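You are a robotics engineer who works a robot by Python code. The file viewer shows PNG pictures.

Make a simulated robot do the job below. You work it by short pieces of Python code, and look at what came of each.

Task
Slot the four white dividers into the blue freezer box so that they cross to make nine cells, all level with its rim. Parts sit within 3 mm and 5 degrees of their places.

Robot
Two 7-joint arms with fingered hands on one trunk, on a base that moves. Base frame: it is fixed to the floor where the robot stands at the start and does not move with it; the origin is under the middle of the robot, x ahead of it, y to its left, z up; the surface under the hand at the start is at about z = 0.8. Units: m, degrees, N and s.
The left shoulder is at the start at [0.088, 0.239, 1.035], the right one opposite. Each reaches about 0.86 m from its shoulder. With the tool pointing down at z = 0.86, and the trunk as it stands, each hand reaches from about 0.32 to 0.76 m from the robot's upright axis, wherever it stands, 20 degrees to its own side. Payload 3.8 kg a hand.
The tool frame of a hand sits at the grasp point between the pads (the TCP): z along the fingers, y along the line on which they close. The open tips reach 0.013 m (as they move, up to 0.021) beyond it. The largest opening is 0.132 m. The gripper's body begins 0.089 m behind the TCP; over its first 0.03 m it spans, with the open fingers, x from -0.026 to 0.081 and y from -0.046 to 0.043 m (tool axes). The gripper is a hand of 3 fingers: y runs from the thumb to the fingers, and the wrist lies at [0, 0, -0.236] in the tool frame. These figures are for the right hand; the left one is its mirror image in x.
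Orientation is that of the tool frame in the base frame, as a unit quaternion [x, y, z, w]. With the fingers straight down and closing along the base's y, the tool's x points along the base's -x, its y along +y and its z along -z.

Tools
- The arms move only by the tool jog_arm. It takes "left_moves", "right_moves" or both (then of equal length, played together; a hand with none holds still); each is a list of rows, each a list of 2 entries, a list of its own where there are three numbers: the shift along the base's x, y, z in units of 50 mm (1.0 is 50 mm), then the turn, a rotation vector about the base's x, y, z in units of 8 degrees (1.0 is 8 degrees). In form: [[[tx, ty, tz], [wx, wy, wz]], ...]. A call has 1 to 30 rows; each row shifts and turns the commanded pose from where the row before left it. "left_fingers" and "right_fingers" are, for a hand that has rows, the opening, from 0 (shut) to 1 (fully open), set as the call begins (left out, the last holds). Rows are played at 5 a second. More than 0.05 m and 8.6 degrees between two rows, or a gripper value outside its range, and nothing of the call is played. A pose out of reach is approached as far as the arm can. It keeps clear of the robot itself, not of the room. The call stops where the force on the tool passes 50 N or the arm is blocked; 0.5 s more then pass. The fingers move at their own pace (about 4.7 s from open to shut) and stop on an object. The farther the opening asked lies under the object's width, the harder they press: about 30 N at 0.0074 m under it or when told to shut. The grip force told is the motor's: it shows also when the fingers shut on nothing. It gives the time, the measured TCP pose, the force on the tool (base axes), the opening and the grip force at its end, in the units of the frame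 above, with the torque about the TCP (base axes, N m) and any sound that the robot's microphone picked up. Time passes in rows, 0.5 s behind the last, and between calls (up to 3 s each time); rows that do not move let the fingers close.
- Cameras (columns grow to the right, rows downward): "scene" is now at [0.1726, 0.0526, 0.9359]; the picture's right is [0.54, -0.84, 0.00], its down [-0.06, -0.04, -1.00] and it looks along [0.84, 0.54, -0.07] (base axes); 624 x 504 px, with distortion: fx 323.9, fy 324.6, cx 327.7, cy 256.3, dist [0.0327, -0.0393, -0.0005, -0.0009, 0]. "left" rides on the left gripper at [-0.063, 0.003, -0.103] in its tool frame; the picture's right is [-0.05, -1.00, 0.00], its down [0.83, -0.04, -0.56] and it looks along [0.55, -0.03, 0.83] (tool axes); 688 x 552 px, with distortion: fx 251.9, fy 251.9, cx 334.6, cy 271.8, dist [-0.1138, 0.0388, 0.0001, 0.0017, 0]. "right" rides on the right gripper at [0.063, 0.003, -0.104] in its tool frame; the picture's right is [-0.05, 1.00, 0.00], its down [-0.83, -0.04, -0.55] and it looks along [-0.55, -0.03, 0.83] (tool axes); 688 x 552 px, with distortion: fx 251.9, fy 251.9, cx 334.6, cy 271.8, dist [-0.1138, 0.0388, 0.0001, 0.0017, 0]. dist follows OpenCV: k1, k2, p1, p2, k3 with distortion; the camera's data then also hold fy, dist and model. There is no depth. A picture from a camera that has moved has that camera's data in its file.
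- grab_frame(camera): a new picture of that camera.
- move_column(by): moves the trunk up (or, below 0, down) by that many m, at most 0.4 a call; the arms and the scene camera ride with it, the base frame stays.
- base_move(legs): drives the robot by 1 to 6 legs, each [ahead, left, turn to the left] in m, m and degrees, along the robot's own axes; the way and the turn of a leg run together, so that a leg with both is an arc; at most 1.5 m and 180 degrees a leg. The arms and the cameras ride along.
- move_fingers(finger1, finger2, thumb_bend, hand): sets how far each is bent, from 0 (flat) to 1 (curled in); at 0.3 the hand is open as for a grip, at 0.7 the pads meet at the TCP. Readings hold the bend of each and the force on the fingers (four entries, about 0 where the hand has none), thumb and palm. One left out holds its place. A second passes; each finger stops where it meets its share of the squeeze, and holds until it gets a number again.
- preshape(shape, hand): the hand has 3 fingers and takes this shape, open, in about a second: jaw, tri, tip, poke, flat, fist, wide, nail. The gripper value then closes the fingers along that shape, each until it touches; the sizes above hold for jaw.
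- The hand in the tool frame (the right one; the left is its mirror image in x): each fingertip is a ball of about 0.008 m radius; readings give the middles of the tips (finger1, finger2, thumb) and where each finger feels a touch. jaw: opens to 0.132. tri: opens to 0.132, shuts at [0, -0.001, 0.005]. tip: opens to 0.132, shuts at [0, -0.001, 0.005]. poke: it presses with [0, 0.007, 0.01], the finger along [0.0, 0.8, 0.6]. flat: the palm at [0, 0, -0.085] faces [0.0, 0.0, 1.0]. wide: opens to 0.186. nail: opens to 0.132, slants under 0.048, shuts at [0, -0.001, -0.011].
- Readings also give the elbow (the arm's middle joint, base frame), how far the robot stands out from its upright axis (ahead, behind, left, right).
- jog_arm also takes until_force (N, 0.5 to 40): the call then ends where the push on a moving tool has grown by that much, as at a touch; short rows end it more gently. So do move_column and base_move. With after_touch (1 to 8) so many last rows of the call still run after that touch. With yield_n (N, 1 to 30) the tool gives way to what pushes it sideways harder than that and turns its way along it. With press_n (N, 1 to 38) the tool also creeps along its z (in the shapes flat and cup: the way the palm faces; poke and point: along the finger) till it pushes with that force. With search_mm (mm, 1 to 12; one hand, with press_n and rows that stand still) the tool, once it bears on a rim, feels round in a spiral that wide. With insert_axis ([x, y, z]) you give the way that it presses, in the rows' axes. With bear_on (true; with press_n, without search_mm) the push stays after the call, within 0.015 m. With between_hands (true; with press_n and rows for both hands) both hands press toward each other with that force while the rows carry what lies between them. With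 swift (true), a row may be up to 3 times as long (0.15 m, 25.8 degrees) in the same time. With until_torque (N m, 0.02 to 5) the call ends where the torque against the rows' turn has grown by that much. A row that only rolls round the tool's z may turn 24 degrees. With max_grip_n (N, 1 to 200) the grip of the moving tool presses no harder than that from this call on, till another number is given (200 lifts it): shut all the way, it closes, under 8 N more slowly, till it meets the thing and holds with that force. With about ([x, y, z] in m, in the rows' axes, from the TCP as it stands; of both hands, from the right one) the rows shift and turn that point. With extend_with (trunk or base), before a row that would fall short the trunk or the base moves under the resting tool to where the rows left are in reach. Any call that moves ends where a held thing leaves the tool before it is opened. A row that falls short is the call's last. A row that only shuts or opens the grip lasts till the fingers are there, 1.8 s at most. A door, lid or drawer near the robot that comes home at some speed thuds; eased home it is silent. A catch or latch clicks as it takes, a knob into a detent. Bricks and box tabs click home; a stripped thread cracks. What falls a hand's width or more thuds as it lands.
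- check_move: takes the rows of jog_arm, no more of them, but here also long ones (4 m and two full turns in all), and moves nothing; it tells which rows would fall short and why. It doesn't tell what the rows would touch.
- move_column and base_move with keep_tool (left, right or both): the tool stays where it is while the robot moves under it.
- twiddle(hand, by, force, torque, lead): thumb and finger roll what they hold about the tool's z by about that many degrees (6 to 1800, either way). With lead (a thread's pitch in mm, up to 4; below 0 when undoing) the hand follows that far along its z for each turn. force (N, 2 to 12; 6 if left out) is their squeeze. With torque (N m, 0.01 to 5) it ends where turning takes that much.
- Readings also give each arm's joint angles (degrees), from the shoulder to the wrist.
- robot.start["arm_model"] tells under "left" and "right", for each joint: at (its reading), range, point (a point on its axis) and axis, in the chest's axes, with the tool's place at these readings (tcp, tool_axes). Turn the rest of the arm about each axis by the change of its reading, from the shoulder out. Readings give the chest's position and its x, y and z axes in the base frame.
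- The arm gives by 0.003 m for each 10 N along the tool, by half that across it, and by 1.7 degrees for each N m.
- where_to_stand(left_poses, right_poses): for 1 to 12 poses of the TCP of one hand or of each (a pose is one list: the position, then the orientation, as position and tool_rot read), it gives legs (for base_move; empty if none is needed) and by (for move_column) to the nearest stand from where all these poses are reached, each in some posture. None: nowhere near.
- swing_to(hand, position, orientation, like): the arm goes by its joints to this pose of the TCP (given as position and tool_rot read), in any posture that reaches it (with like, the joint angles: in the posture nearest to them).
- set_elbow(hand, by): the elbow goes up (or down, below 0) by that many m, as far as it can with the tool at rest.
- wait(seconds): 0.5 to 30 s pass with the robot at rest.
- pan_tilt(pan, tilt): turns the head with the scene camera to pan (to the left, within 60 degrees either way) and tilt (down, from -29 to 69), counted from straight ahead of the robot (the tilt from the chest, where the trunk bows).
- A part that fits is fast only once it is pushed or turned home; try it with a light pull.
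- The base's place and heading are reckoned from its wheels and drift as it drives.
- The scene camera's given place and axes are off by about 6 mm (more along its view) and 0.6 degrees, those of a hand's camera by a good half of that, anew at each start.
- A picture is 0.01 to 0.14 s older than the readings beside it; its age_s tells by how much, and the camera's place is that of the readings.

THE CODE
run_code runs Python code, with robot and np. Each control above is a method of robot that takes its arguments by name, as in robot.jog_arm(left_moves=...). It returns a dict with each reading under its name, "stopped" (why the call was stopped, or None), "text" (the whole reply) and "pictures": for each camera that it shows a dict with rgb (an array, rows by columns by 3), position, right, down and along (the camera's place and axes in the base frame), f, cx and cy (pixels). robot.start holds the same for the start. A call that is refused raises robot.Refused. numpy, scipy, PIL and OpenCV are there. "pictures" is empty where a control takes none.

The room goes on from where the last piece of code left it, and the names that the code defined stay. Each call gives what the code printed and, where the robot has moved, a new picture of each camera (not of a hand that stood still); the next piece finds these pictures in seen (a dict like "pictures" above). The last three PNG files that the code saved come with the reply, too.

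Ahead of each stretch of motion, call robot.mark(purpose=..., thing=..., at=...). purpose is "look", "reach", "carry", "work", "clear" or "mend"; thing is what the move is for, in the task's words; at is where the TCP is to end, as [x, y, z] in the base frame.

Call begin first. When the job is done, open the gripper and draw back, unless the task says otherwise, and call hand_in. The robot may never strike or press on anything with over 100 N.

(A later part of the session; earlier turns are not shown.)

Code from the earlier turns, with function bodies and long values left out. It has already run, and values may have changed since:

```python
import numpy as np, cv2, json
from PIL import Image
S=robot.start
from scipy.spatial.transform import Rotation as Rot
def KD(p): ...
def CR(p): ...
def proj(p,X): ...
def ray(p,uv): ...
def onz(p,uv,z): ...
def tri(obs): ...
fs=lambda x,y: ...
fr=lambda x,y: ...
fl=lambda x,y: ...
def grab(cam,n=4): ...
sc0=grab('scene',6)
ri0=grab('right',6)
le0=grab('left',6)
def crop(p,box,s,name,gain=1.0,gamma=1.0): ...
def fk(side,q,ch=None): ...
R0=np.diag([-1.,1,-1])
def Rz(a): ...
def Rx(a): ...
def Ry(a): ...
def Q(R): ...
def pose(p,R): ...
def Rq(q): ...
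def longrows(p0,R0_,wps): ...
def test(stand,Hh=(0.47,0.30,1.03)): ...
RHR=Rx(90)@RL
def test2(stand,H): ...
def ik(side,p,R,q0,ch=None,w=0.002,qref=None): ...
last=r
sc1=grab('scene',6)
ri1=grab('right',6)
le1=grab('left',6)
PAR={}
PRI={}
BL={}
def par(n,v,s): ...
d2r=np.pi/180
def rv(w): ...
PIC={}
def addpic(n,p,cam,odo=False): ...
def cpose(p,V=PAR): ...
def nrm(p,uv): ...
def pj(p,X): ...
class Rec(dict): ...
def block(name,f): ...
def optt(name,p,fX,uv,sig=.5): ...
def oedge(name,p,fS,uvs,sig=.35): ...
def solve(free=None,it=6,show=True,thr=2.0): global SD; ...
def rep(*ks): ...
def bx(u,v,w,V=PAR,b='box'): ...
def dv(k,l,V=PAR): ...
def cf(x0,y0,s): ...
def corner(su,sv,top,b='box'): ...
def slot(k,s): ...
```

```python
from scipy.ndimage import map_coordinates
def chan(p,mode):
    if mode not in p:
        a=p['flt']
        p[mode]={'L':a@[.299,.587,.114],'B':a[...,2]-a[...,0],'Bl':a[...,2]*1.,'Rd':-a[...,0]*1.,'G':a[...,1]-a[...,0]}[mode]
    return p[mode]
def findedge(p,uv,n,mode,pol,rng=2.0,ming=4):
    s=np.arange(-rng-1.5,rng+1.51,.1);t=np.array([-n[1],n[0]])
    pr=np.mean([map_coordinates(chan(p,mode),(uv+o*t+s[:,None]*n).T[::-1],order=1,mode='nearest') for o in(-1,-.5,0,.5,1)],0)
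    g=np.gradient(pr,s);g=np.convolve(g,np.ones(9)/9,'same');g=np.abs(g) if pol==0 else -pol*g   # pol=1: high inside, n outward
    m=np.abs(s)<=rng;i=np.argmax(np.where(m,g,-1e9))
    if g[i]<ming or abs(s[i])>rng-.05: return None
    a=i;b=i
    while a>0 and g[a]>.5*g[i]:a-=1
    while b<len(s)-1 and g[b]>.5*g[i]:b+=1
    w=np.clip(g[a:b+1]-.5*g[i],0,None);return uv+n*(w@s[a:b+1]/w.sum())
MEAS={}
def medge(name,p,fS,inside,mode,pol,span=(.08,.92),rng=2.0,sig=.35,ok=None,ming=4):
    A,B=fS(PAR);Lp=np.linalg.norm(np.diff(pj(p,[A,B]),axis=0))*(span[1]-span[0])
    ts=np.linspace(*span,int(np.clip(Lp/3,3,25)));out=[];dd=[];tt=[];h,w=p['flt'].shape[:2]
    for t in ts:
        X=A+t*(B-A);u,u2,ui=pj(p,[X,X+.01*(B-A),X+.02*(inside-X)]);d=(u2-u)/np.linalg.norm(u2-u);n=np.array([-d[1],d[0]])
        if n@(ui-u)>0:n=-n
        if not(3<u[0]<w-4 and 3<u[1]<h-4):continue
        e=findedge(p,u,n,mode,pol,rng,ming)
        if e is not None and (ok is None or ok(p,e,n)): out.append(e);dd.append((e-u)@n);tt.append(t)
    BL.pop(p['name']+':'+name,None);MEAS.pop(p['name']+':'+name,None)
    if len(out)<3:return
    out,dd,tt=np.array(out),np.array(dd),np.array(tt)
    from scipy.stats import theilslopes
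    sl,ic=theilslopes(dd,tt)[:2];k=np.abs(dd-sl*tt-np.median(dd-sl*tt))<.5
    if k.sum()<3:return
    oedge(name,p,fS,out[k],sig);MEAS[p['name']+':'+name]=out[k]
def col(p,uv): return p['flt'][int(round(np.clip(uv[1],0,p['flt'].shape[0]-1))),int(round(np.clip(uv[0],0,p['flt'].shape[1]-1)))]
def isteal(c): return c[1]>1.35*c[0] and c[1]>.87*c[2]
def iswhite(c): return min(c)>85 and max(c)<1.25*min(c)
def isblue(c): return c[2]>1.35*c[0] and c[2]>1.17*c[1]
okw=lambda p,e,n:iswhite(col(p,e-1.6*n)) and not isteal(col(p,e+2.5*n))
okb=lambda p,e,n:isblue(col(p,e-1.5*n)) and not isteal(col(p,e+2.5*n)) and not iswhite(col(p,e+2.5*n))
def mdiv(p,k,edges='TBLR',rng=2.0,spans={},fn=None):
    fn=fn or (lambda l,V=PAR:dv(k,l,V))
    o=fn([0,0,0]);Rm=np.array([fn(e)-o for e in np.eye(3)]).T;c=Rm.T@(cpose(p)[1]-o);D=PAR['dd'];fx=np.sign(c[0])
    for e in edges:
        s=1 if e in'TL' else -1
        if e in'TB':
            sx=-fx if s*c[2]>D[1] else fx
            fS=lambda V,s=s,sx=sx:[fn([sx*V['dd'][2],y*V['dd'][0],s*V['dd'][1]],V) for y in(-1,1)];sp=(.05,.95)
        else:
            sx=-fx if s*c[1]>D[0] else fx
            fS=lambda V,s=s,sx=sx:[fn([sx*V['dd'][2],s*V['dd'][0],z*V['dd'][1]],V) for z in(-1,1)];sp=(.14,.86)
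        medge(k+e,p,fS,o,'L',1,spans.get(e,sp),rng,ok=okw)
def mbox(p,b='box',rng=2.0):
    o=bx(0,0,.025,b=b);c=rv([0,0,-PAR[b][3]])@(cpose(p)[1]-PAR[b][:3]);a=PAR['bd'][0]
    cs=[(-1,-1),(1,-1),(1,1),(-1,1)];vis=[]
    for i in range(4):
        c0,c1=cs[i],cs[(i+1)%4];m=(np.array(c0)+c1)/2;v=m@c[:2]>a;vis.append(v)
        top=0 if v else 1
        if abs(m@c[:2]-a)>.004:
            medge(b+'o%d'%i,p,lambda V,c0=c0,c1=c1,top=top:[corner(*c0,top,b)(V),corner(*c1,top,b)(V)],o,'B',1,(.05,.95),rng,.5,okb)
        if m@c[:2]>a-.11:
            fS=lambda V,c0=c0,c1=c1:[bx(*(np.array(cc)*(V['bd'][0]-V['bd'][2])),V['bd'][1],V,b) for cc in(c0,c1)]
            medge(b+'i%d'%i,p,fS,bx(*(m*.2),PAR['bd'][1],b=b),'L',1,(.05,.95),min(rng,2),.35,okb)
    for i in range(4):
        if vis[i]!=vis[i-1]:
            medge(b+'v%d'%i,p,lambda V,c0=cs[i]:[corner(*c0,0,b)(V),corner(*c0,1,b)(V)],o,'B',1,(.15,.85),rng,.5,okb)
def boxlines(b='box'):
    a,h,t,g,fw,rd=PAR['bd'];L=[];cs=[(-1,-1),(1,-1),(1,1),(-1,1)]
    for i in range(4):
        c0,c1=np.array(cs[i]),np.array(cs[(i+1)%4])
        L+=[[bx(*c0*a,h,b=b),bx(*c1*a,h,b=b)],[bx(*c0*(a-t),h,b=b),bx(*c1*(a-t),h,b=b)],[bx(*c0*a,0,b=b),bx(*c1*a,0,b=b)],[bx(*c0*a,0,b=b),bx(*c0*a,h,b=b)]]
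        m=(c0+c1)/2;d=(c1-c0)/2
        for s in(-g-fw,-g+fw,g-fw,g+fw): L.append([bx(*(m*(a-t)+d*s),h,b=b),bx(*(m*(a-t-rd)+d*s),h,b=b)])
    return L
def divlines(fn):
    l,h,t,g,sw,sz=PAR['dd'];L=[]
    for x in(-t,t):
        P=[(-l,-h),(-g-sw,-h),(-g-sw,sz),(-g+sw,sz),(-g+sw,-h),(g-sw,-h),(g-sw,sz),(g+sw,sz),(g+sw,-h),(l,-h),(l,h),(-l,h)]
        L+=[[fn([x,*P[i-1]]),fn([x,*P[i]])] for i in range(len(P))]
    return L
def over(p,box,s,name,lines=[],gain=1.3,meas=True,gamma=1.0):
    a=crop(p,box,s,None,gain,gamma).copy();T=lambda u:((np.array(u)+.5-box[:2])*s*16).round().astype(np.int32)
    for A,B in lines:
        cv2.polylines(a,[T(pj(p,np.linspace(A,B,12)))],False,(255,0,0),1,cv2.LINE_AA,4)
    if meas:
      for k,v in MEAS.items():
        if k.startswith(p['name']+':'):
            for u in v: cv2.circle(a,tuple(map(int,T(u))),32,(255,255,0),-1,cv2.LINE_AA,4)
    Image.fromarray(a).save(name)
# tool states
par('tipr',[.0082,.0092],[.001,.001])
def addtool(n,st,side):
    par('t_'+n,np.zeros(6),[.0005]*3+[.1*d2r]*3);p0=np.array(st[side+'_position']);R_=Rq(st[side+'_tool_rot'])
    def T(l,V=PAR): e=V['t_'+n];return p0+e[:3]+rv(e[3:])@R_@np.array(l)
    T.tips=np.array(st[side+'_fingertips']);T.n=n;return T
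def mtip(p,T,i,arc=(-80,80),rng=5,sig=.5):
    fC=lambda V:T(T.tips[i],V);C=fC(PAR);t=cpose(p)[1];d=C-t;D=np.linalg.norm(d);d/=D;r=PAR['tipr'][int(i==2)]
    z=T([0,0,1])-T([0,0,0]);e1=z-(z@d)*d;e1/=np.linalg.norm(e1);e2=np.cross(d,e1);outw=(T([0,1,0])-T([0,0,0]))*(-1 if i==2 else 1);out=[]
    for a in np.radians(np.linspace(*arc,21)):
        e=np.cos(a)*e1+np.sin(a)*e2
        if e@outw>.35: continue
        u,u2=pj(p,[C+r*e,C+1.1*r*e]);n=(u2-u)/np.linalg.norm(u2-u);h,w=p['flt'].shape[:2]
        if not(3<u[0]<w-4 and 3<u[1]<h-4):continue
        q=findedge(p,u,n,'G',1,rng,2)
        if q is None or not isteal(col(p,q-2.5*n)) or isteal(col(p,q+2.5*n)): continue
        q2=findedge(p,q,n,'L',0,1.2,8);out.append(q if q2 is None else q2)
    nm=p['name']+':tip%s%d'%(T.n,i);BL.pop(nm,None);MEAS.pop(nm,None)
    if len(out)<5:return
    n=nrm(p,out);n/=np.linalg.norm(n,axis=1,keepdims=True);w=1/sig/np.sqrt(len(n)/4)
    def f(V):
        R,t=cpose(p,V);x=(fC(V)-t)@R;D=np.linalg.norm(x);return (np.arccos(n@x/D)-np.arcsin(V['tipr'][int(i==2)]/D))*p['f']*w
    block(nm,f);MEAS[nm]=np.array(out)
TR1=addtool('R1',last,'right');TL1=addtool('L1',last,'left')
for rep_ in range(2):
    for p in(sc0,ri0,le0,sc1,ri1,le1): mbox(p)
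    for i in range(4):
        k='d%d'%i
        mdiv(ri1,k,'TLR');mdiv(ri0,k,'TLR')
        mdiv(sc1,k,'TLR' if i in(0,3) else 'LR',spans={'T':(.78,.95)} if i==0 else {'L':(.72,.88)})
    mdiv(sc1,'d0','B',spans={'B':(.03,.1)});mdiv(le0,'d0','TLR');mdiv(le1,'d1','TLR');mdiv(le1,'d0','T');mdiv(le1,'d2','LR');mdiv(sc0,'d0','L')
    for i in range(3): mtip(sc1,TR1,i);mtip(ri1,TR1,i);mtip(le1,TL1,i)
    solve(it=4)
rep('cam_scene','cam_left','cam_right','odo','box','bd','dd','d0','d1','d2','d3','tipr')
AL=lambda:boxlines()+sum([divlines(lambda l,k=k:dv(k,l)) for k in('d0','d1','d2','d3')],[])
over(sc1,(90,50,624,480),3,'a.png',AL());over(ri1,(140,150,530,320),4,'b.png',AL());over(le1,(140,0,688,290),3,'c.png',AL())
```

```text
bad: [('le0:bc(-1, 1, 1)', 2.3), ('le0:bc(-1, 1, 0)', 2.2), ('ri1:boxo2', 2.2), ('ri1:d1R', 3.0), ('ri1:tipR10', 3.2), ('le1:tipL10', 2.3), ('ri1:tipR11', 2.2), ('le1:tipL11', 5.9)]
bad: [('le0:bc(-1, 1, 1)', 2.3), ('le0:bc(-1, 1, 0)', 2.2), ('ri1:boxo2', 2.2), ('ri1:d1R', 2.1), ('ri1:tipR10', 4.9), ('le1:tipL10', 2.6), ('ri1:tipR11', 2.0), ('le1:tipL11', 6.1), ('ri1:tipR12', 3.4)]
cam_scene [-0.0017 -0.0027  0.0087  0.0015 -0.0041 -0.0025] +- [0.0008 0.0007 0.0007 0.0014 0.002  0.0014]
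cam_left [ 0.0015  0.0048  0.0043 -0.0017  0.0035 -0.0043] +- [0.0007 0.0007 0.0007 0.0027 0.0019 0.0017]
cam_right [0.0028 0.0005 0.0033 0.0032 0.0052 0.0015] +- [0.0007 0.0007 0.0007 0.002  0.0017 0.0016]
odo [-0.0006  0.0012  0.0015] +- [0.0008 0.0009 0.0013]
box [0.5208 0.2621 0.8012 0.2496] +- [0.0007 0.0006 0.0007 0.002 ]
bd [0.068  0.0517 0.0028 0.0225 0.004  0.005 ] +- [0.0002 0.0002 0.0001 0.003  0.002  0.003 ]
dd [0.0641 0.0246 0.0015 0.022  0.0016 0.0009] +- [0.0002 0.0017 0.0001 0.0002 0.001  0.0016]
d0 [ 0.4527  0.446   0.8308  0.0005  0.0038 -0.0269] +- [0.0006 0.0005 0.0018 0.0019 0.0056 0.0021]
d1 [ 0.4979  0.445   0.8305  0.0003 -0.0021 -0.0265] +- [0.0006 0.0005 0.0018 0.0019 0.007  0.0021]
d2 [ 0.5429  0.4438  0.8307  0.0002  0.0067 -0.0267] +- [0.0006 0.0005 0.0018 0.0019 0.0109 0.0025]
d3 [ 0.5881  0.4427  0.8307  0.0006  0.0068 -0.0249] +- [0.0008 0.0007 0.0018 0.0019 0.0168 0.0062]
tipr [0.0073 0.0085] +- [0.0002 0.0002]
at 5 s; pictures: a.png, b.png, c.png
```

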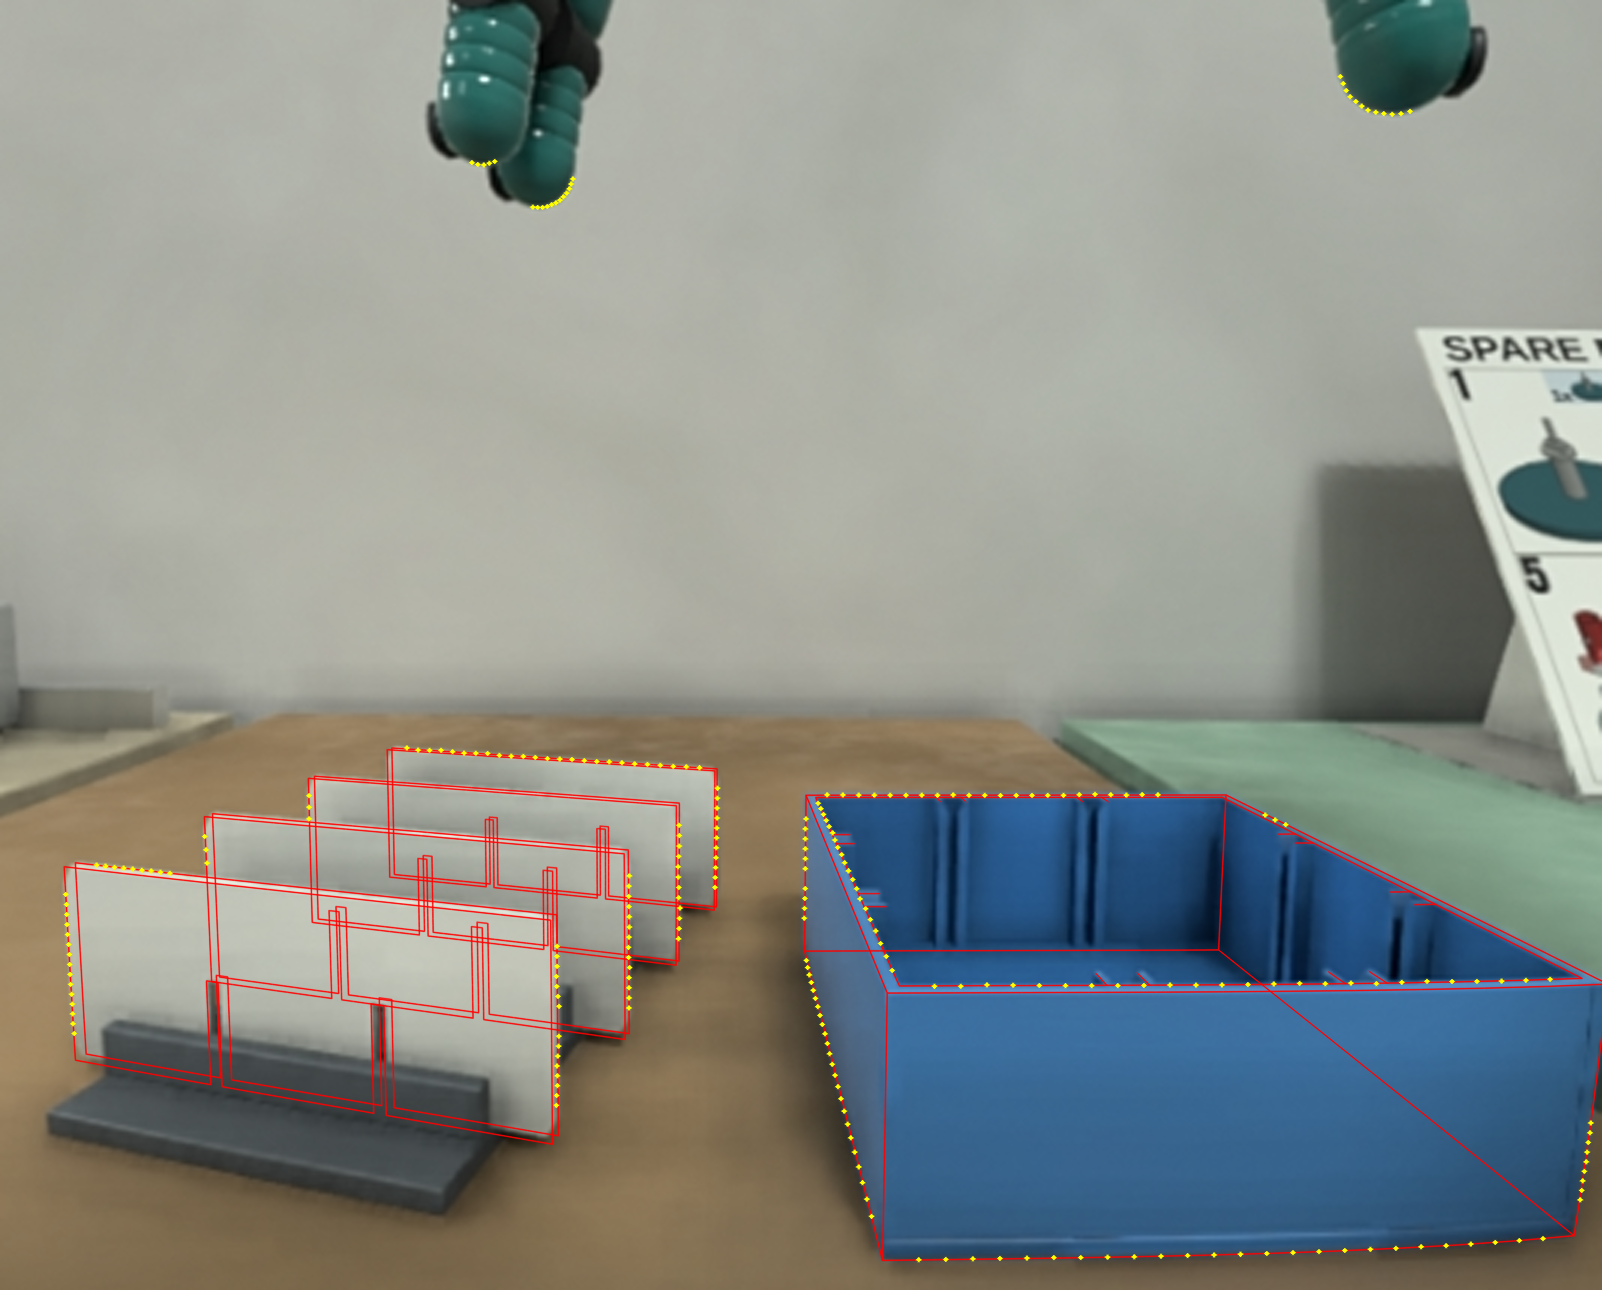

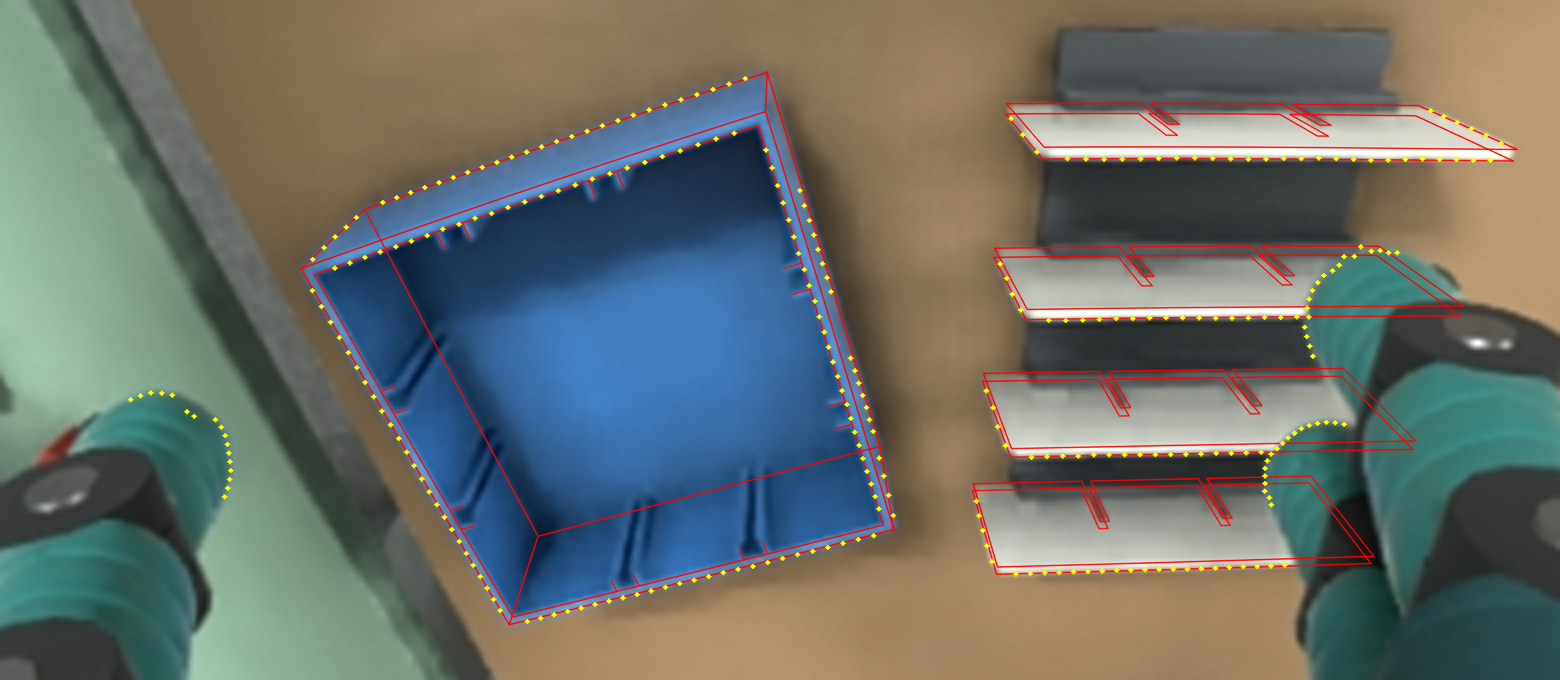

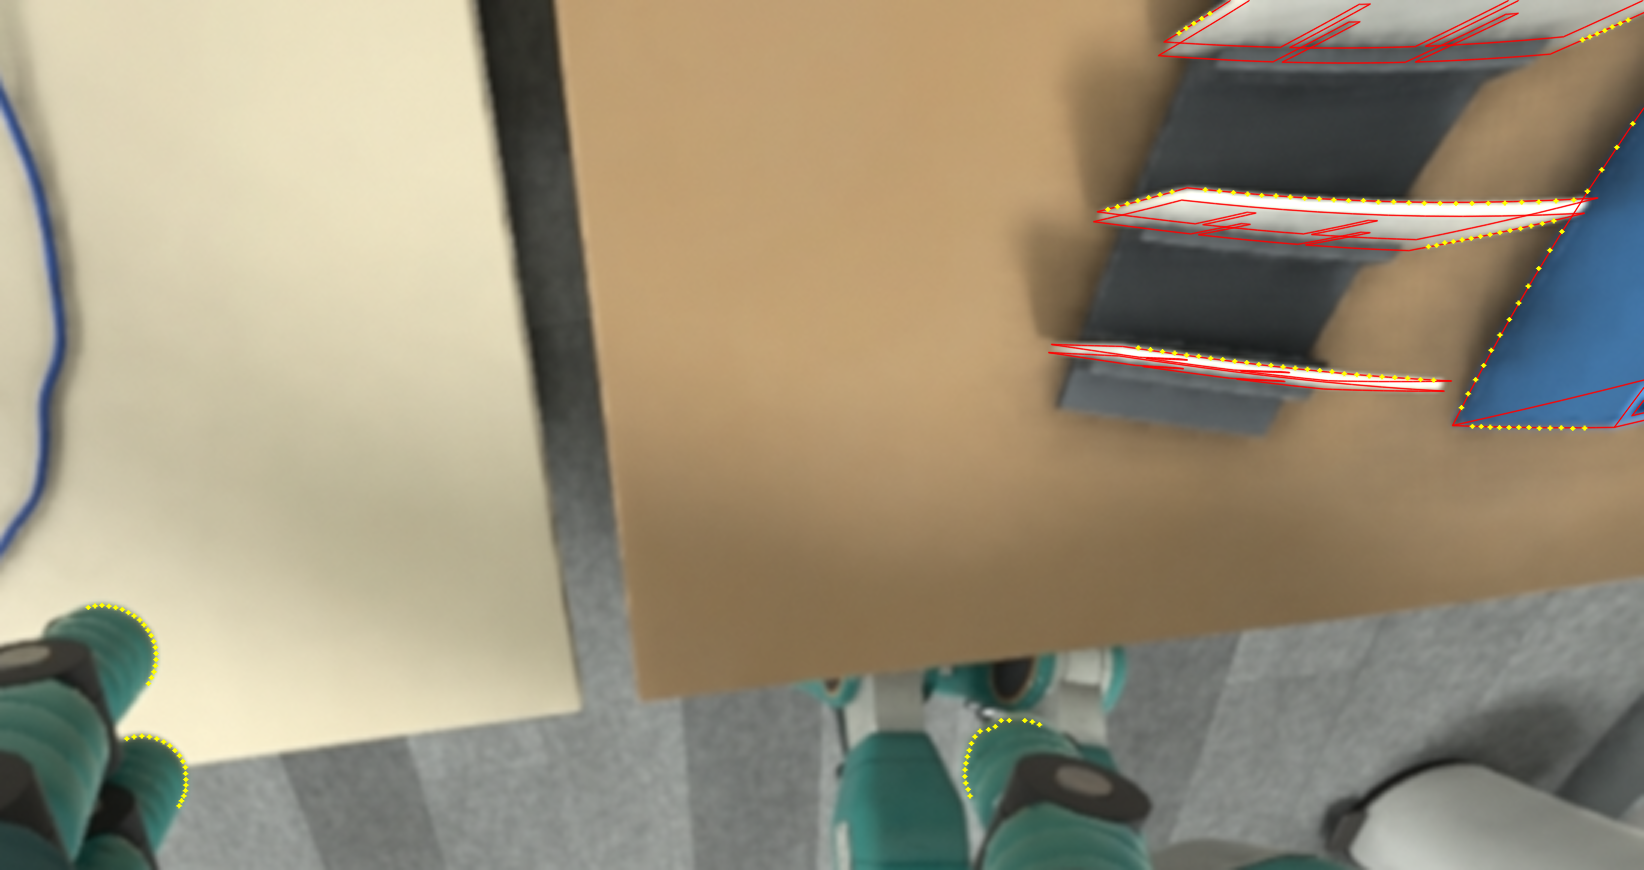

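```python
def addtool(n,st,side):
    par('t_'+n,np.zeros(6),[.0005]*3+[.1*d2r]*3);par('f_'+n,np.zeros(9),.0005);p0=np.array(st[side+'_position']);R_=Rq(st[side+'_tool_rot'])
    def T(l,V=PAR): e=V['t_'+n];return p0+e[:3]+rv(e[3:])@R_@np.array(l)
    T.tips=np.array(st[side+'_fingertips']);T.n=n;return T
def mtip(p,T,i,arc=(-80,80),rng=4,sig=.5):
    fC=lambda V:T(T.tips[i]+V['f_'+T.n][3*i:3*i+3],V);C=fC(PAR);t=cpose(p)[1];d=C-t;D=np.linalg.norm(d);d/=D;r=PAR['tipr'][int(i==2)]
    z=T([0,0,1])-T([0,0,0]);e1=z-(z@d)*d;e1/=np.linalg.norm(e1);e2=np.cross(d,e1);outw=(T([0,1,0])-T([0,0,0]))*(-1 if i==2 else 1);out=[]
    for a in np.radians(np.linspace(*arc,21)):
        e=np.cos(a)*e1+np.sin(a)*e2
        if e@outw>.35: continue
        u,u2=pj(p,[C+r*e,C+1.1*r*e]);n=(u2-u)/np.linalg.norm(u2-u);h,w=p['flt'].shape[:2]
        if not(3<u[0]<w-4 and 3<u[1]<h-4):continue
        q=findedge(p,u,n,'G',1,rng,2)
        if q is None or not isteal(col(p,q-2.5*n)) or isteal(col(p,q+2.5*n)): continue
        q2=findedge(p,q,n,'L',0,1.2,8);out.append(q if q2 is None else q2)
    nm=p['name']+':tip%s%d'%(T.n,i);BL.pop(nm,None);MEAS.pop(nm,None)
    if len(out)<5:return
    n=nrm(p,out);n/=np.linalg.norm(n,axis=1,keepdims=True);w=1/sig/np.sqrt(len(n)/4)
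    def f(V):
        R,t=cpose(p,V);x=(fC(V)-t)@R;D=np.linalg.norm(x);return (np.arccos(n@x/D)-np.arcsin(V['tipr'][int(i==2)]/D))*p['f']*w
    block(nm,f);MEAS[nm]=np.array(out)
TR1=addtool('R1',last,'right');TL1=addtool('L1',last,'left')
for i in range(3): mtip(sc1,TR1,i);mtip(ri1,TR1,i);mtip(le1,TL1,i)
f=cf(95,290,6);oedge('d0B',sc1,lambda V:[dv('d0',[-V['dd'][2],y*V['dd'][0],-V['dd'][1]],V) for y in(-1,1)],[f(150,680),f(980,820),f(1050,833)])
solve(it=4);rep('cam_scene','cam_left','cam_right','box','bd','dd','d0','d1','d2','d3','tipr')
CMD={s:[np.array(last[s+'_position']),Rq(last[s+'_tool_rot'])] for s in('left','right')}
def ss(t): t=np.clip(t,0,1);return t*t*(3-2*t)
def path(side,p1,R1=None,via=[],rw=(0,1),tw=(0,1)):
    p0,Ra=CMD[side];R1=Ra if R1 is None else R1;w=Rot.from_matrix(R1@Ra.T).as_rotvec();C=np.array([p0]+list(via)+[p1],float)
    def g(t):
        s=ss((t-tw[0])/(tw[1]-tw[0]));P=C
        while len(P)>1:P=P[:-1]*(1-s)+P[1:]*s
        a=s if rw==(0,1) else ss((t-rw[0])/(rw[1]-rw[0]))
        return P[0],Rot.from_rotvec(w*a).as_matrix()@Ra
    return g
def rows_of(g,n):
    P=[g(t) for t in np.linspace(0,1,n+1)];return longrows(P[0][0],P[0][1],P[1:])
def brief(r,sides=('left','right')):
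    print('t',r.get('t'),'stopped:',r['stopped'],[l for l in r['text'].split('\n') if not l.startswith(('left_','right_','t:','trunk travel','robot x','stands out','chest axes','head pan'))])
    for s in sides:
        dp=(np.array(r[s+'_position'])-CMD[s][0])*1e3;dw=np.degrees(Rot.from_matrix(Rq(r[s+'_tool_rot'])@CMD[s][1].T).as_rotvec())
        print(s,r[s+'_position'],'vs cmd mm',dp.round(1),'deg',dw.round(2),{k[len(s)+1:]:v for k,v in r.items() if k.startswith(s+'_') and k[len(s)+1:] not in('position','tool_rot','shape')})
def go(left=None,right=None,n=None,check=False,quiet=False,**kw):
    global last
    G={s:g for s,g in(('left',left),('right',right)) if g}
    for m in range(n or 3,31):
        RW={s+'_moves':rows_of(g,m) for s,g in G.items()}
        if all(np.linalg.norm(a)<.95 and np.linalg.norm(b)<1.05 for v in RW.values() for a,b in v):break
    else: raise ValueError('too long')
    c=robot.check_move(**RW)['text']
    if check or 'short' in c:
        print(m,'rows',c)
        if check: return
        raise ValueError('would fall short')
    r=robot.jog_arm(**RW,**kw);last=r
    for s,g in G.items(): CMD[s]=list(g(1.))
    if not quiet or r['stopped']: brief(r)
    if r['stopped']:
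        for s in G: CMD[s]=[np.array(r[s+'_position']),Rq(r[s+'_tool_rot'])]
    return r
H=np.array([0.50,0.29,1.01])
gR=path('right',H+[0,-0.085,0],RHR,via=[[0.46,0.20,1.02]],rw=(0.05,1))
go(right=gR,left=path('left',CMD['left'][0]),check=True)
```

```text
bad: [('le0:bc(-1, 1, 1)', 2.2), ('le0:bc(-1, 1, 0)', 2.2), ('ri1:boxo2', 2.2), ('ri1:d1R', 2.2), ('ri1:tipR10', 2.1), ('ri1:tipR12', 2.9)]
cam_scene [-0.0021 -0.0022  0.0083  0.0019 -0.0032 -0.0024] +- [0.0009 0.0008 0.0009 0.0014 0.0024 0.0014]
cam_left [ 0.0015  0.0049  0.0046 -0.001   0.0029 -0.0044] +- [0.0008 0.0008 0.0008 0.0029 0.0021 0.002 ]
cam_right [0.0027 0.0002 0.0034 0.0036 0.0051 0.0022] +- [0.0008 0.0008 0.0008 0.0021 0.0018 0.0019]
box [0.5207 0.2621 0.8007 0.2486] +- [0.0007 0.0007 0.0008 0.0024]
bd [0.0681 0.0518 0.0028 0.0225 0.004  0.005 ] +- [0.0002 0.0002 0.0001 0.003  0.002  0.003 ]
dd [0.0641 0.0241 0.0015 0.022  0.0016 0.0003] +- [0.0002 0.0002 0.0001 0.0002 0.001  0.0003]
d0 [ 0.4526  0.4461  0.8309 -0.0007  0.0042 -0.027 ] +- [0.0006 0.0006 0.0008 0.0017 0.0057 0.0024]
d1 [ 0.4979  0.4451  0.8307  0.0004 -0.0029 -0.0268] +- [0.0006 0.0006 0.0009 0.0019 0.0071 0.0024]
d2 [ 0.5429  0.4439  0.8308  0.0002  0.0064 -0.0272] +- [0.0007 0.0006 0.0009 0.0019 0.0109 0.0028]
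d3 [ 0.588   0.4427  0.8308  0.0006  0.007  -0.0259] +- [0.0009 0.0007 0.0008 0.0019 0.0168 0.0063]
tipr [0.0075 0.0087] +- [0.0002 0.0003]
23 rows every row is in reach
left fingertips at the last pose, as now bent (base frame): [[0.398, 0.779, 1.057], [0.374, 0.779, 1.057], [0.386, 0.63, 1.058]]
right fingertips at the last pose, as now bent (base frame): [[0.425, 0.21, 0.998], [0.425, 0.21, 1.022], [0.574, 0.209, 1.009]]
at 5 s; pictures: scene
```

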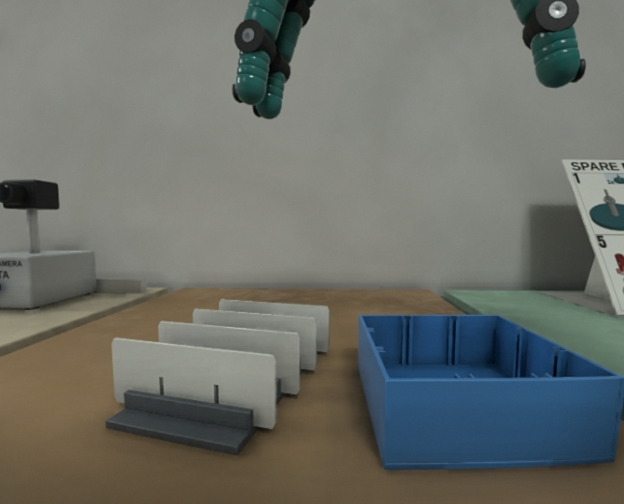

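```python
robot.mark(purpose="reach",thing="first white divider (right hand readies to take it over)",at=(H+[0,-0.085,0]).tolist())
go(right=gR,left=path('left',CMD['left'][0]),left_fingers=0.2,right_fingers=0.2)
RP=Rz(90-1.54)@R0
p=np.r_[PAR['d0'][:2],0.925]
robot.mark(purpose="reach",thing="first white divider",at=[*map(float,PAR['d0'][:2]),0.847])
try:
    last=robot.swing_to(hand='left',position=p.tolist(),orientation=Q(RP),like=[128,80,-76,130,-69,89,78])
    CMD['left']=[p,RP];brief(last,['left'])
except robot.Refused as e: print('refused',e)
```

```text
t 9.6 stopped: None ["left joints allow a turn about the tool's z of: [110.0, -250.0]", "right joints allow a turn about the tool's z of: [340.0, -50.0]", 'chest position: [0.1173, 0.2766, 1.0417]']
left [0.3862, 0.7054, 1.0627] vs cmd mm [-0.1  0.   0. ] deg [0. 0. 0.] {'force': [-0.8, 0.0, -0.1], 'torque': [0.01, 0.0, -0.02], 'width': 0.0269, 'grip_force': 0.1, 'bend': [0.62, 0.62, 0.62], 'finger forces': [0.0, 0.1, 0.0, 0.0, 0.0, 0.0], 'fingertips': [[-0.0119, 0.0208, 0.0043], [0.0117, 0.021, 0.0058], [0.0, -0.0223, 0.0034]], 'joint angles': [69.3, 146.2, -28.8, 111.7, -41.7, 92.8, -80.1], 'elbow': [0.0935, 0.7365, 1.2588]}
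right [0.4981, 0.206, 1.0092] vs cmd mm [-1.9  1.  -0.8] deg [-0.11 -0.11  0.  ] {'force': [0.4, -0.4, 0.6], 'torque': [0.0, 0.01, -0.02], 'width': 0.0269, 'grip_force': 0.2, 'bend': [0.62, 0.62, 0.62], 'finger forces': [0.0, 0.1, 0.0, 0.1, 0.0, 0.1], 'fingertips': [[0.0125, 0.0206, 0.0045], [-0.012, 0.0207, 0.0047], [-0.0004, -0.0227, 0.0039]], 'joint angles': [49.9, 47.5, 2.7, 122.0, 121.1, -59.7, -131.7], 'elbow': [0.3027, -0.1671, 0.8291]}
t 13.2 stopped: None ['chest position: [0.1174, 0.2766, 1.0415]']
left [0.4531, 0.4472, 0.9233] vs cmd mm [ 0.5  1.1 -1.7] deg [-0.08 -0.08 -0.24] {'force': [-0.1, -0.6, -0.3], 'torque': [0.03, -0.01, 0.0], 'width': 0.0269, 'grip_force': 0.0, 'bend': [0.62, 0.62, 0.62], 'finger forces': [0.1, 0.0, 0.1, 0.0, 0.0, 0.0], 'fingertips': [[-0.0119, 0.0208, 0.0043], [0.0117, 0.021, 0.0058], [0.0, -0.0223, 0.0034]], 'joint angles': [126.9, 79.3, -73.5, 130.6, -68.4, 90.3, 78.7], 'elbow': [0.3763, 0.7364, 1.15]}
at 13 s; pictures: scene, right, left
```

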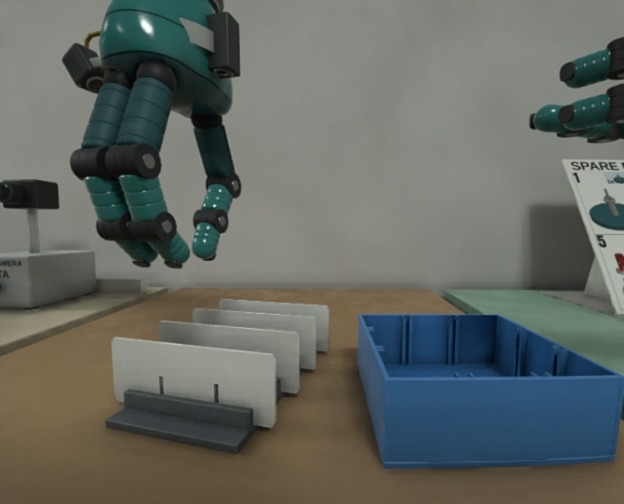

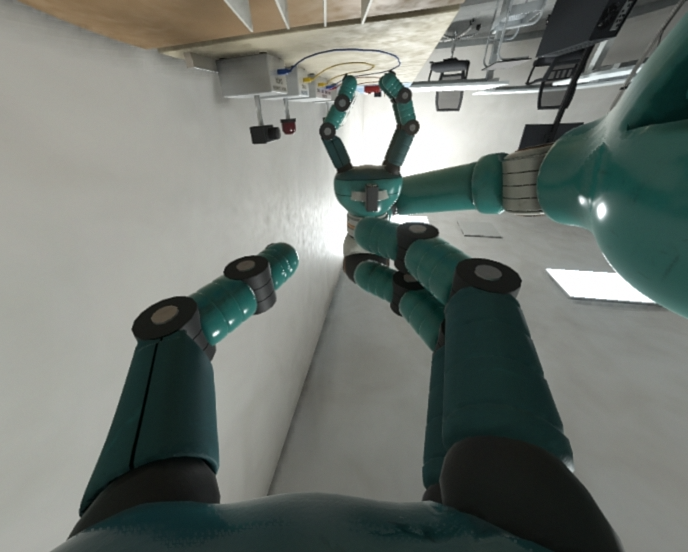

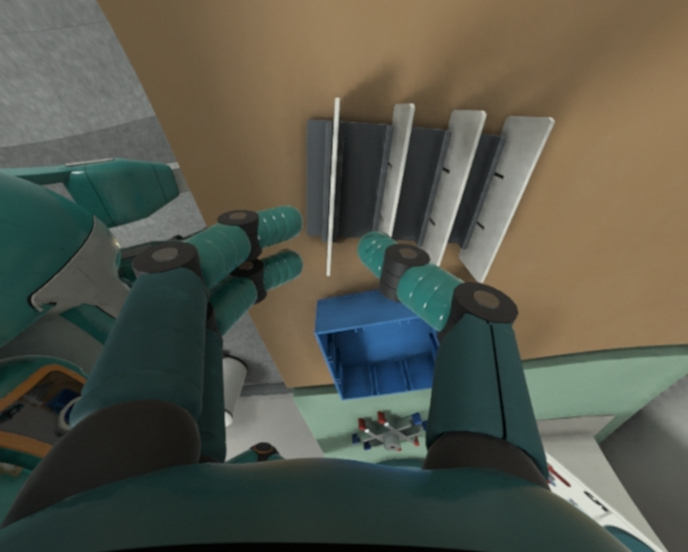

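```python
def snap(tag,cams=('scene','left','right'),n=4):
    out=[]
    for c in cams:
        p=grab(c,n);p['st']=last;out.append(addpic(c[:2]+tag,p,c))
    return out
sc2,le2,ri2=snap('2');TL2=addtool('L2',last,'left');TR2=addtool('R2',last,'right')
for rng in(3,2):
    mbox(sc2,rng=rng);mbox(le2,rng=rng)
    for i in range(4):
        k='d%d'%i
        mdiv(sc2,k,'TLR' if i in(0,3) else 'LR',rng,spans={'T':(.78,.95)} if i==0 else {'L':(.72,.88)})
        if i: mdiv(le2,k,'TLR' if i==3 else 'TL',rng)
    def mtop(p,k,zs=1,rng=2,fn=None,span=(.05,.95)):
        fn=fn or (lambda l,V=PAR:dv(k,l,V))
        for sx in(-1,1): medge(k+'top%d'%sx,p,lambda V,sx=sx:[fn([sx*V['dd'][2],y*V['dd'][0],zs*V['dd'][1]],V) for y in(-1,1)],fn([0,0,zs*PAR['dd'][1]]),'L',1,span,rng,ok=okw)
    mtop(le2,'d0',1,rng)
    for i in range(3): mtip(le2,TL2,i);mtip(ri2,TR2,i)
    mtip(sc2,TL2,2);mtip(sc2,TR2,2)
    solve(it=3)
rep('cam_scene','cam_left','cam_right','box','bd','dd','d0','d1','d2','d3','tipr','n_le2','t_L2','n_sc2','n_sc1')
over(le2,(230,80,570,410),4,'a.png',AL());crop(ri2,(300,50,440,190),8,'b.png',1.3)
for p,s in((le0,'left'),(le1,'left'),(le2,'left'),(ri0,'right'),(ri1,'right'),(ri2,'right')):
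    R_=Rq(p['st'][s+'_tool_rot']);print(s,R_.T@(p['position']-p['st'][s+'_position']),np.degrees(Rot.from_matrix(R_.T@p['R']).as_rotvec()))
```

```text
bad: [('le0:bc(-1, 1, 1)', 2.4), ('le0:bc(-1, 1, 0)', 2.2), ('ri1:boxo2', 2.3), ('ri1:d1R', 2.1), ('ri1:tipR10', 2.2), ('ri1:tipR12', 3.0), ('ri2:tipR20', 4.9), ('ri2:tipR21', 3.1), ('le2:tipL22', 2.1)]
bad: [('le0:bc(-1, 1, 1)', 2.5), ('le0:bc(-1, 1, 0)', 2.2), ('ri1:boxo2', 2.3), ('ri1:d1R', 2.1), ('ri1:tipR10', 2.2), ('ri1:tipR12', 3.0), ('ri2:tipR20', 5.8), ('ri2:tipR21', 2.5), ('le2:tipL22', 3.3)]
cam_scene [-0.002  -0.0016  0.0088  0.0015 -0.0041 -0.0025] +- [0.0007 0.0006 0.0006 0.0012 0.0019 0.0011]
cam_left [ 0.0013  0.0041  0.0045 -0.0025  0.0029 -0.0052] +- [0.0005 0.0005 0.0005 0.0017 0.0017 0.0015]
cam_right [0.0031 0.0004 0.0043 0.0045 0.0053 0.0015] +- [0.0005 0.0006 0.0006 0.0018 0.0016 0.0016]
box [0.521  0.2623 0.7999 0.2494] +- [0.0005 0.0004 0.0005 0.0019]
bd [0.0681 0.0518 0.0028 0.0225 0.004  0.005 ] +- [0.0001 0.0002 0.0001 0.003  0.002  0.003 ]
dd [0.0643 0.0241 0.0014 0.022  0.0016 0.0003] +- [0.0001 0.0001 0.0001 0.0002 0.001  0.0003]
d0 [ 0.4529  0.4464  0.83   -0.0008  0.0084 -0.0265] +- [0.0003 0.0003 0.0005 0.0016 0.0049 0.0019]
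d1 [ 0.4982  0.4455  0.8298  0.0004  0.0029 -0.0267] +- [0.0004 0.0003 0.0007 0.0019 0.0064 0.002 ]
d2 [ 0.5432  0.4443  0.8299 -0.      0.0091 -0.0273] +- [0.0004 0.0003 0.0006 0.0019 0.009  0.0023]
d3 [ 0.588   0.4431  0.8301  0.0003  0.0089 -0.0288] +- [0.0005 0.0004 0.0005 0.0017 0.0108 0.0033]
tipr [0.0074 0.0085] +- [0.0002 0.0002]
n_le2 [ 0.0001  0.0003 -0.0001  0.0001 -0.0004  0.0001] +- [0.0004 0.0004 0.0004 0.001  0.001  0.0009]
t_L2 [-0.0004 -0.0006  0.0006 -0.0001  0.0001  0.0004] +- [0.0004 0.0004 0.0004 0.0017 0.0017 0.0017]
n_sc2 [0.0001 0.0001 0.     0.     0.0002 0.    ] +- [0.0003 0.0004 0.0003 0.0008 0.0009 0.0008]
n_sc1 [ 0.      0.0002  0.      0.0001 -0.0001  0.    ] +- [0.0003 0.0004 0.0003 0.0008 0.0009 0.0008]
left [-0.0636  0.0033 -0.1052] [-25.8527  27.4866 -90.0814]
left [-0.0639  0.0035 -0.1033] [-25.8513  27.4795 -90.0734]
left [-0.0622  0.0031 -0.1054] [-25.831   27.3268 -90.1015]
right [ 0.0615  0.0029 -0.1034] [-25.8493 -27.3787  90.0804]
right [ 0.0633  0.0044 -0.1031] [-25.8309 -27.3253  90.1029]
right [ 0.0628  0.0026 -0.104 ] [-26.0084 -27.2011  90.1473]
at 13 s; pictures: a.png, b.png
```

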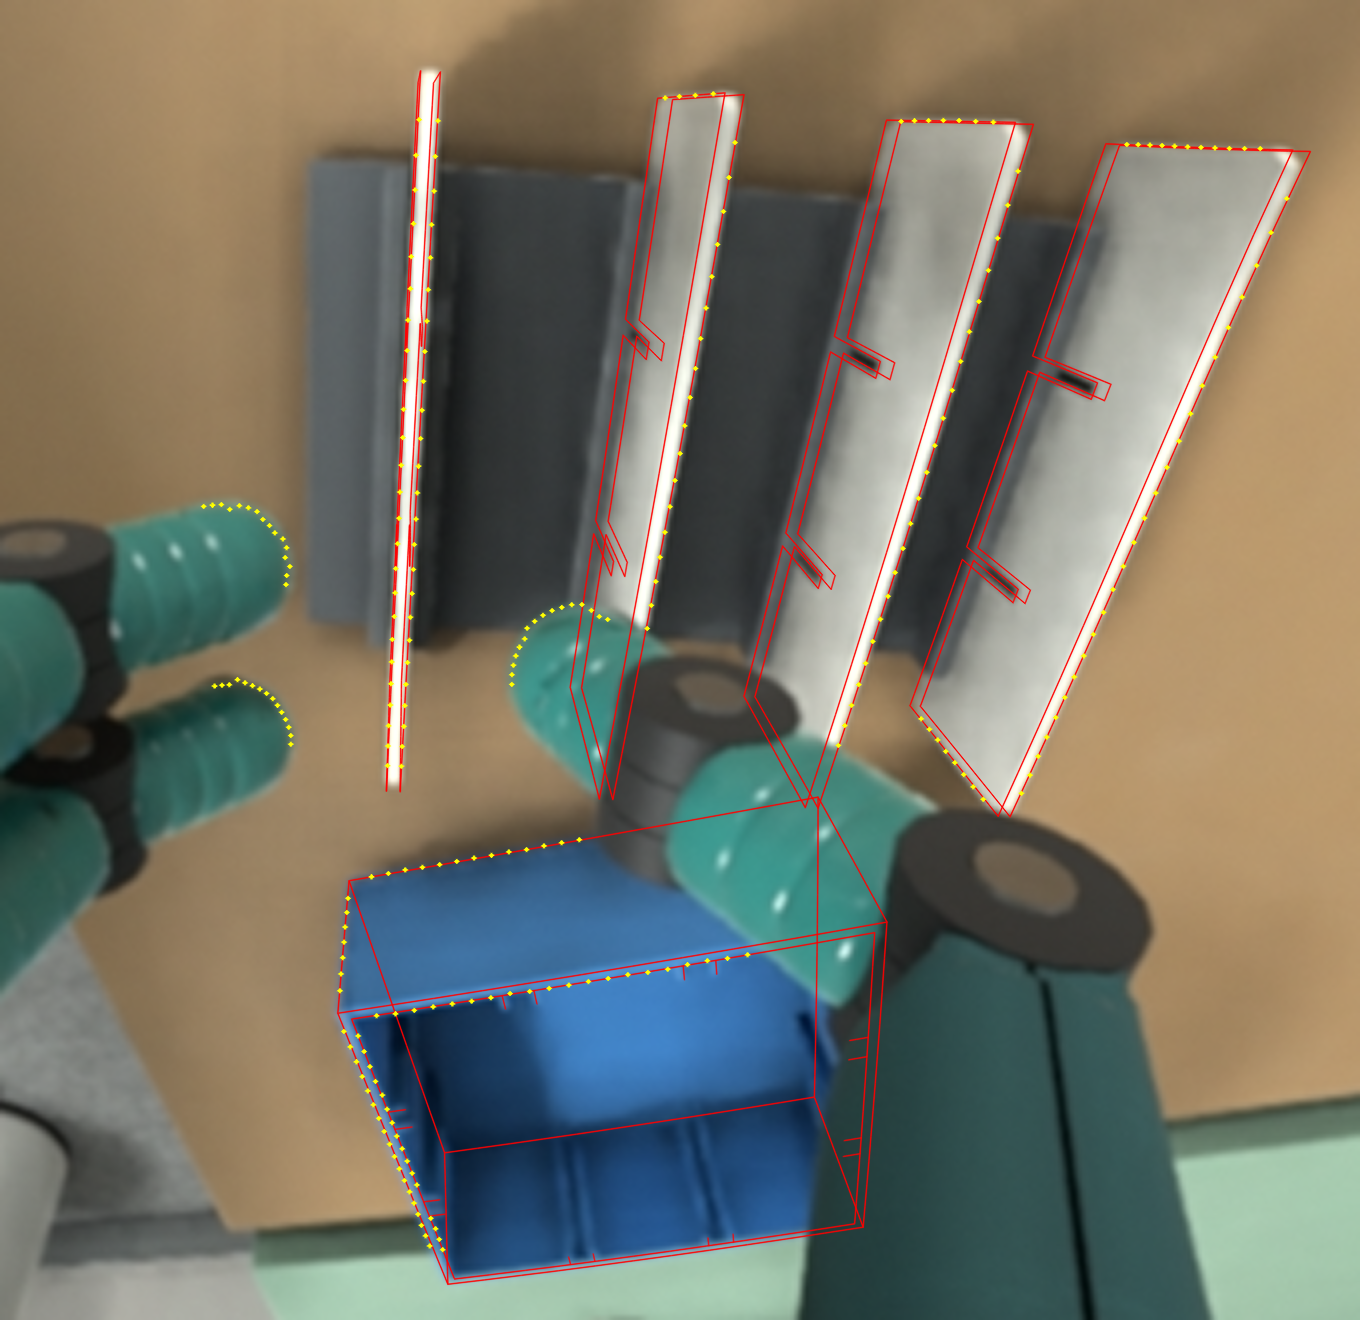

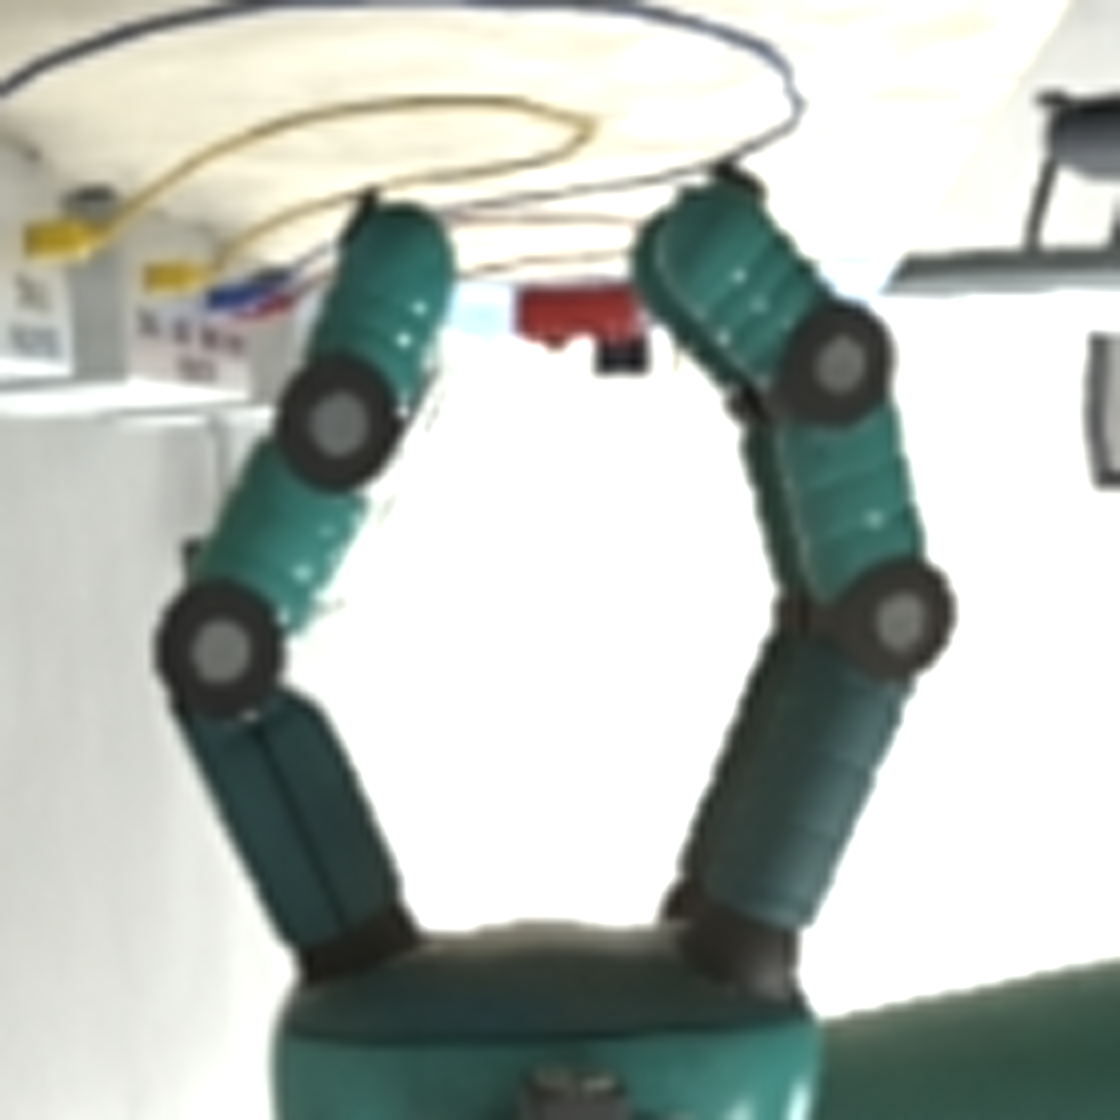

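```python
pg=np.r_[PAR['d0'][:2]+[-0.0002,0],0.8478]
robot.mark(purpose="reach",thing="first white divider",at=pg.tolist())
go(left=path('left',pg),n=7)
r=robot.jog_arm(left_moves=[[[0,0,0],[0,0,0]]]*2,left_fingers=0.0,max_grip_n=16);last=r;brief(r,['left'])
```

```text
t 14.9 stopped: None ["left joints allow a turn about the tool's z of: [250.0, -90.0]", 'chest position: [0.1174, 0.2767, 1.0415]']
left [0.453, 0.4453, 0.8472] vs cmd mm [ 0.3 -1.1 -0.6] deg [-0.24 -0.08 -0.24] {'force': [0.2, 0.6, 0.1], 'torque': [0.01, -0.01, 0.01], 'width': 0.0269, 'grip_force': 0.0, 'bend': [0.62, 0.62, 0.62], 'finger forces': [0.0, 0.0, 0.0, 0.1, 0.0, 0.0], 'fingertips': [[-0.0119, 0.0208, 0.0043], [0.0117, 0.021, 0.0058], [0.0, -0.0223, 0.0034]], 'joint angles': [117.4, 77.4, -77.6, 134.2, -80.6, 83.4, 81.2], 'elbow': [0.3844, 0.7353, 1.1137]}
right [0.4986, 0.2062, 1.0084] vs cmd mm [-1.4  1.2 -1.6] deg [-0.11 -0.11  0.  ] {'force': [0.2, 0.4, 0.4], 'torque': [0.0, 0.0, -0.02], 'width': 0.0269, 'grip_force': 0.1, 'bend': [0.62, 0.62, 0.62], 'finger forces': [0.0, 0.0, 0.0, 0.0, 0.1, 0.0], 'fingertips': [[0.0125, 0.0206, 0.0045], [-0.012, 0.0207, 0.0047], [-0.0004, -0.0227, 0.0039]], 'joint angles': [49.8, 47.6, 2.8, 121.9, 121.1, -59.8, -131.8], 'elbow': [0.302, -0.1704, 0.8309]}
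t 16.9 stopped: None ["left joints allow a turn about the tool's z of: [250.0, -90.0]", 'chest position: [0.1173, 0.2766, 1.0415]']
left [0.453, 0.4453, 0.8474] vs cmd mm [ 0.3 -1.1 -0.4] deg [-0.24 -0.08 -0.24] {'force': [-0.1, 0.6, 0.2], 'mean force': [-0.24, 0.07, 0.11], 'torque': [0.0, -0.03, -0.02], 'width': 0.0, 'grip_force': 16.4, 'bend': [0.7, 0.7, 0.7], 'finger forces': [6.8, 6.8, 0.0, 0.0, 13.3, 0.0], 'fingertips': [[-0.0133, 0.0084, 0.0053], [0.0126, 0.0086, 0.0046], [0.0005, -0.005, 0.0024]], 'touch': [[-0.0121, 0.0027, 0.0038], [0.0114, 0.0034, 0.0034], [-0.0005, 0.0011, 0.0046]], 'joint angles': [117.4, 77.4, -77.6, 134.2, -80.6, 83.4, 81.2], 'elbow': [0.3844, 0.7353, 1.1137]}
at 17 s; pictures: scene, left
```

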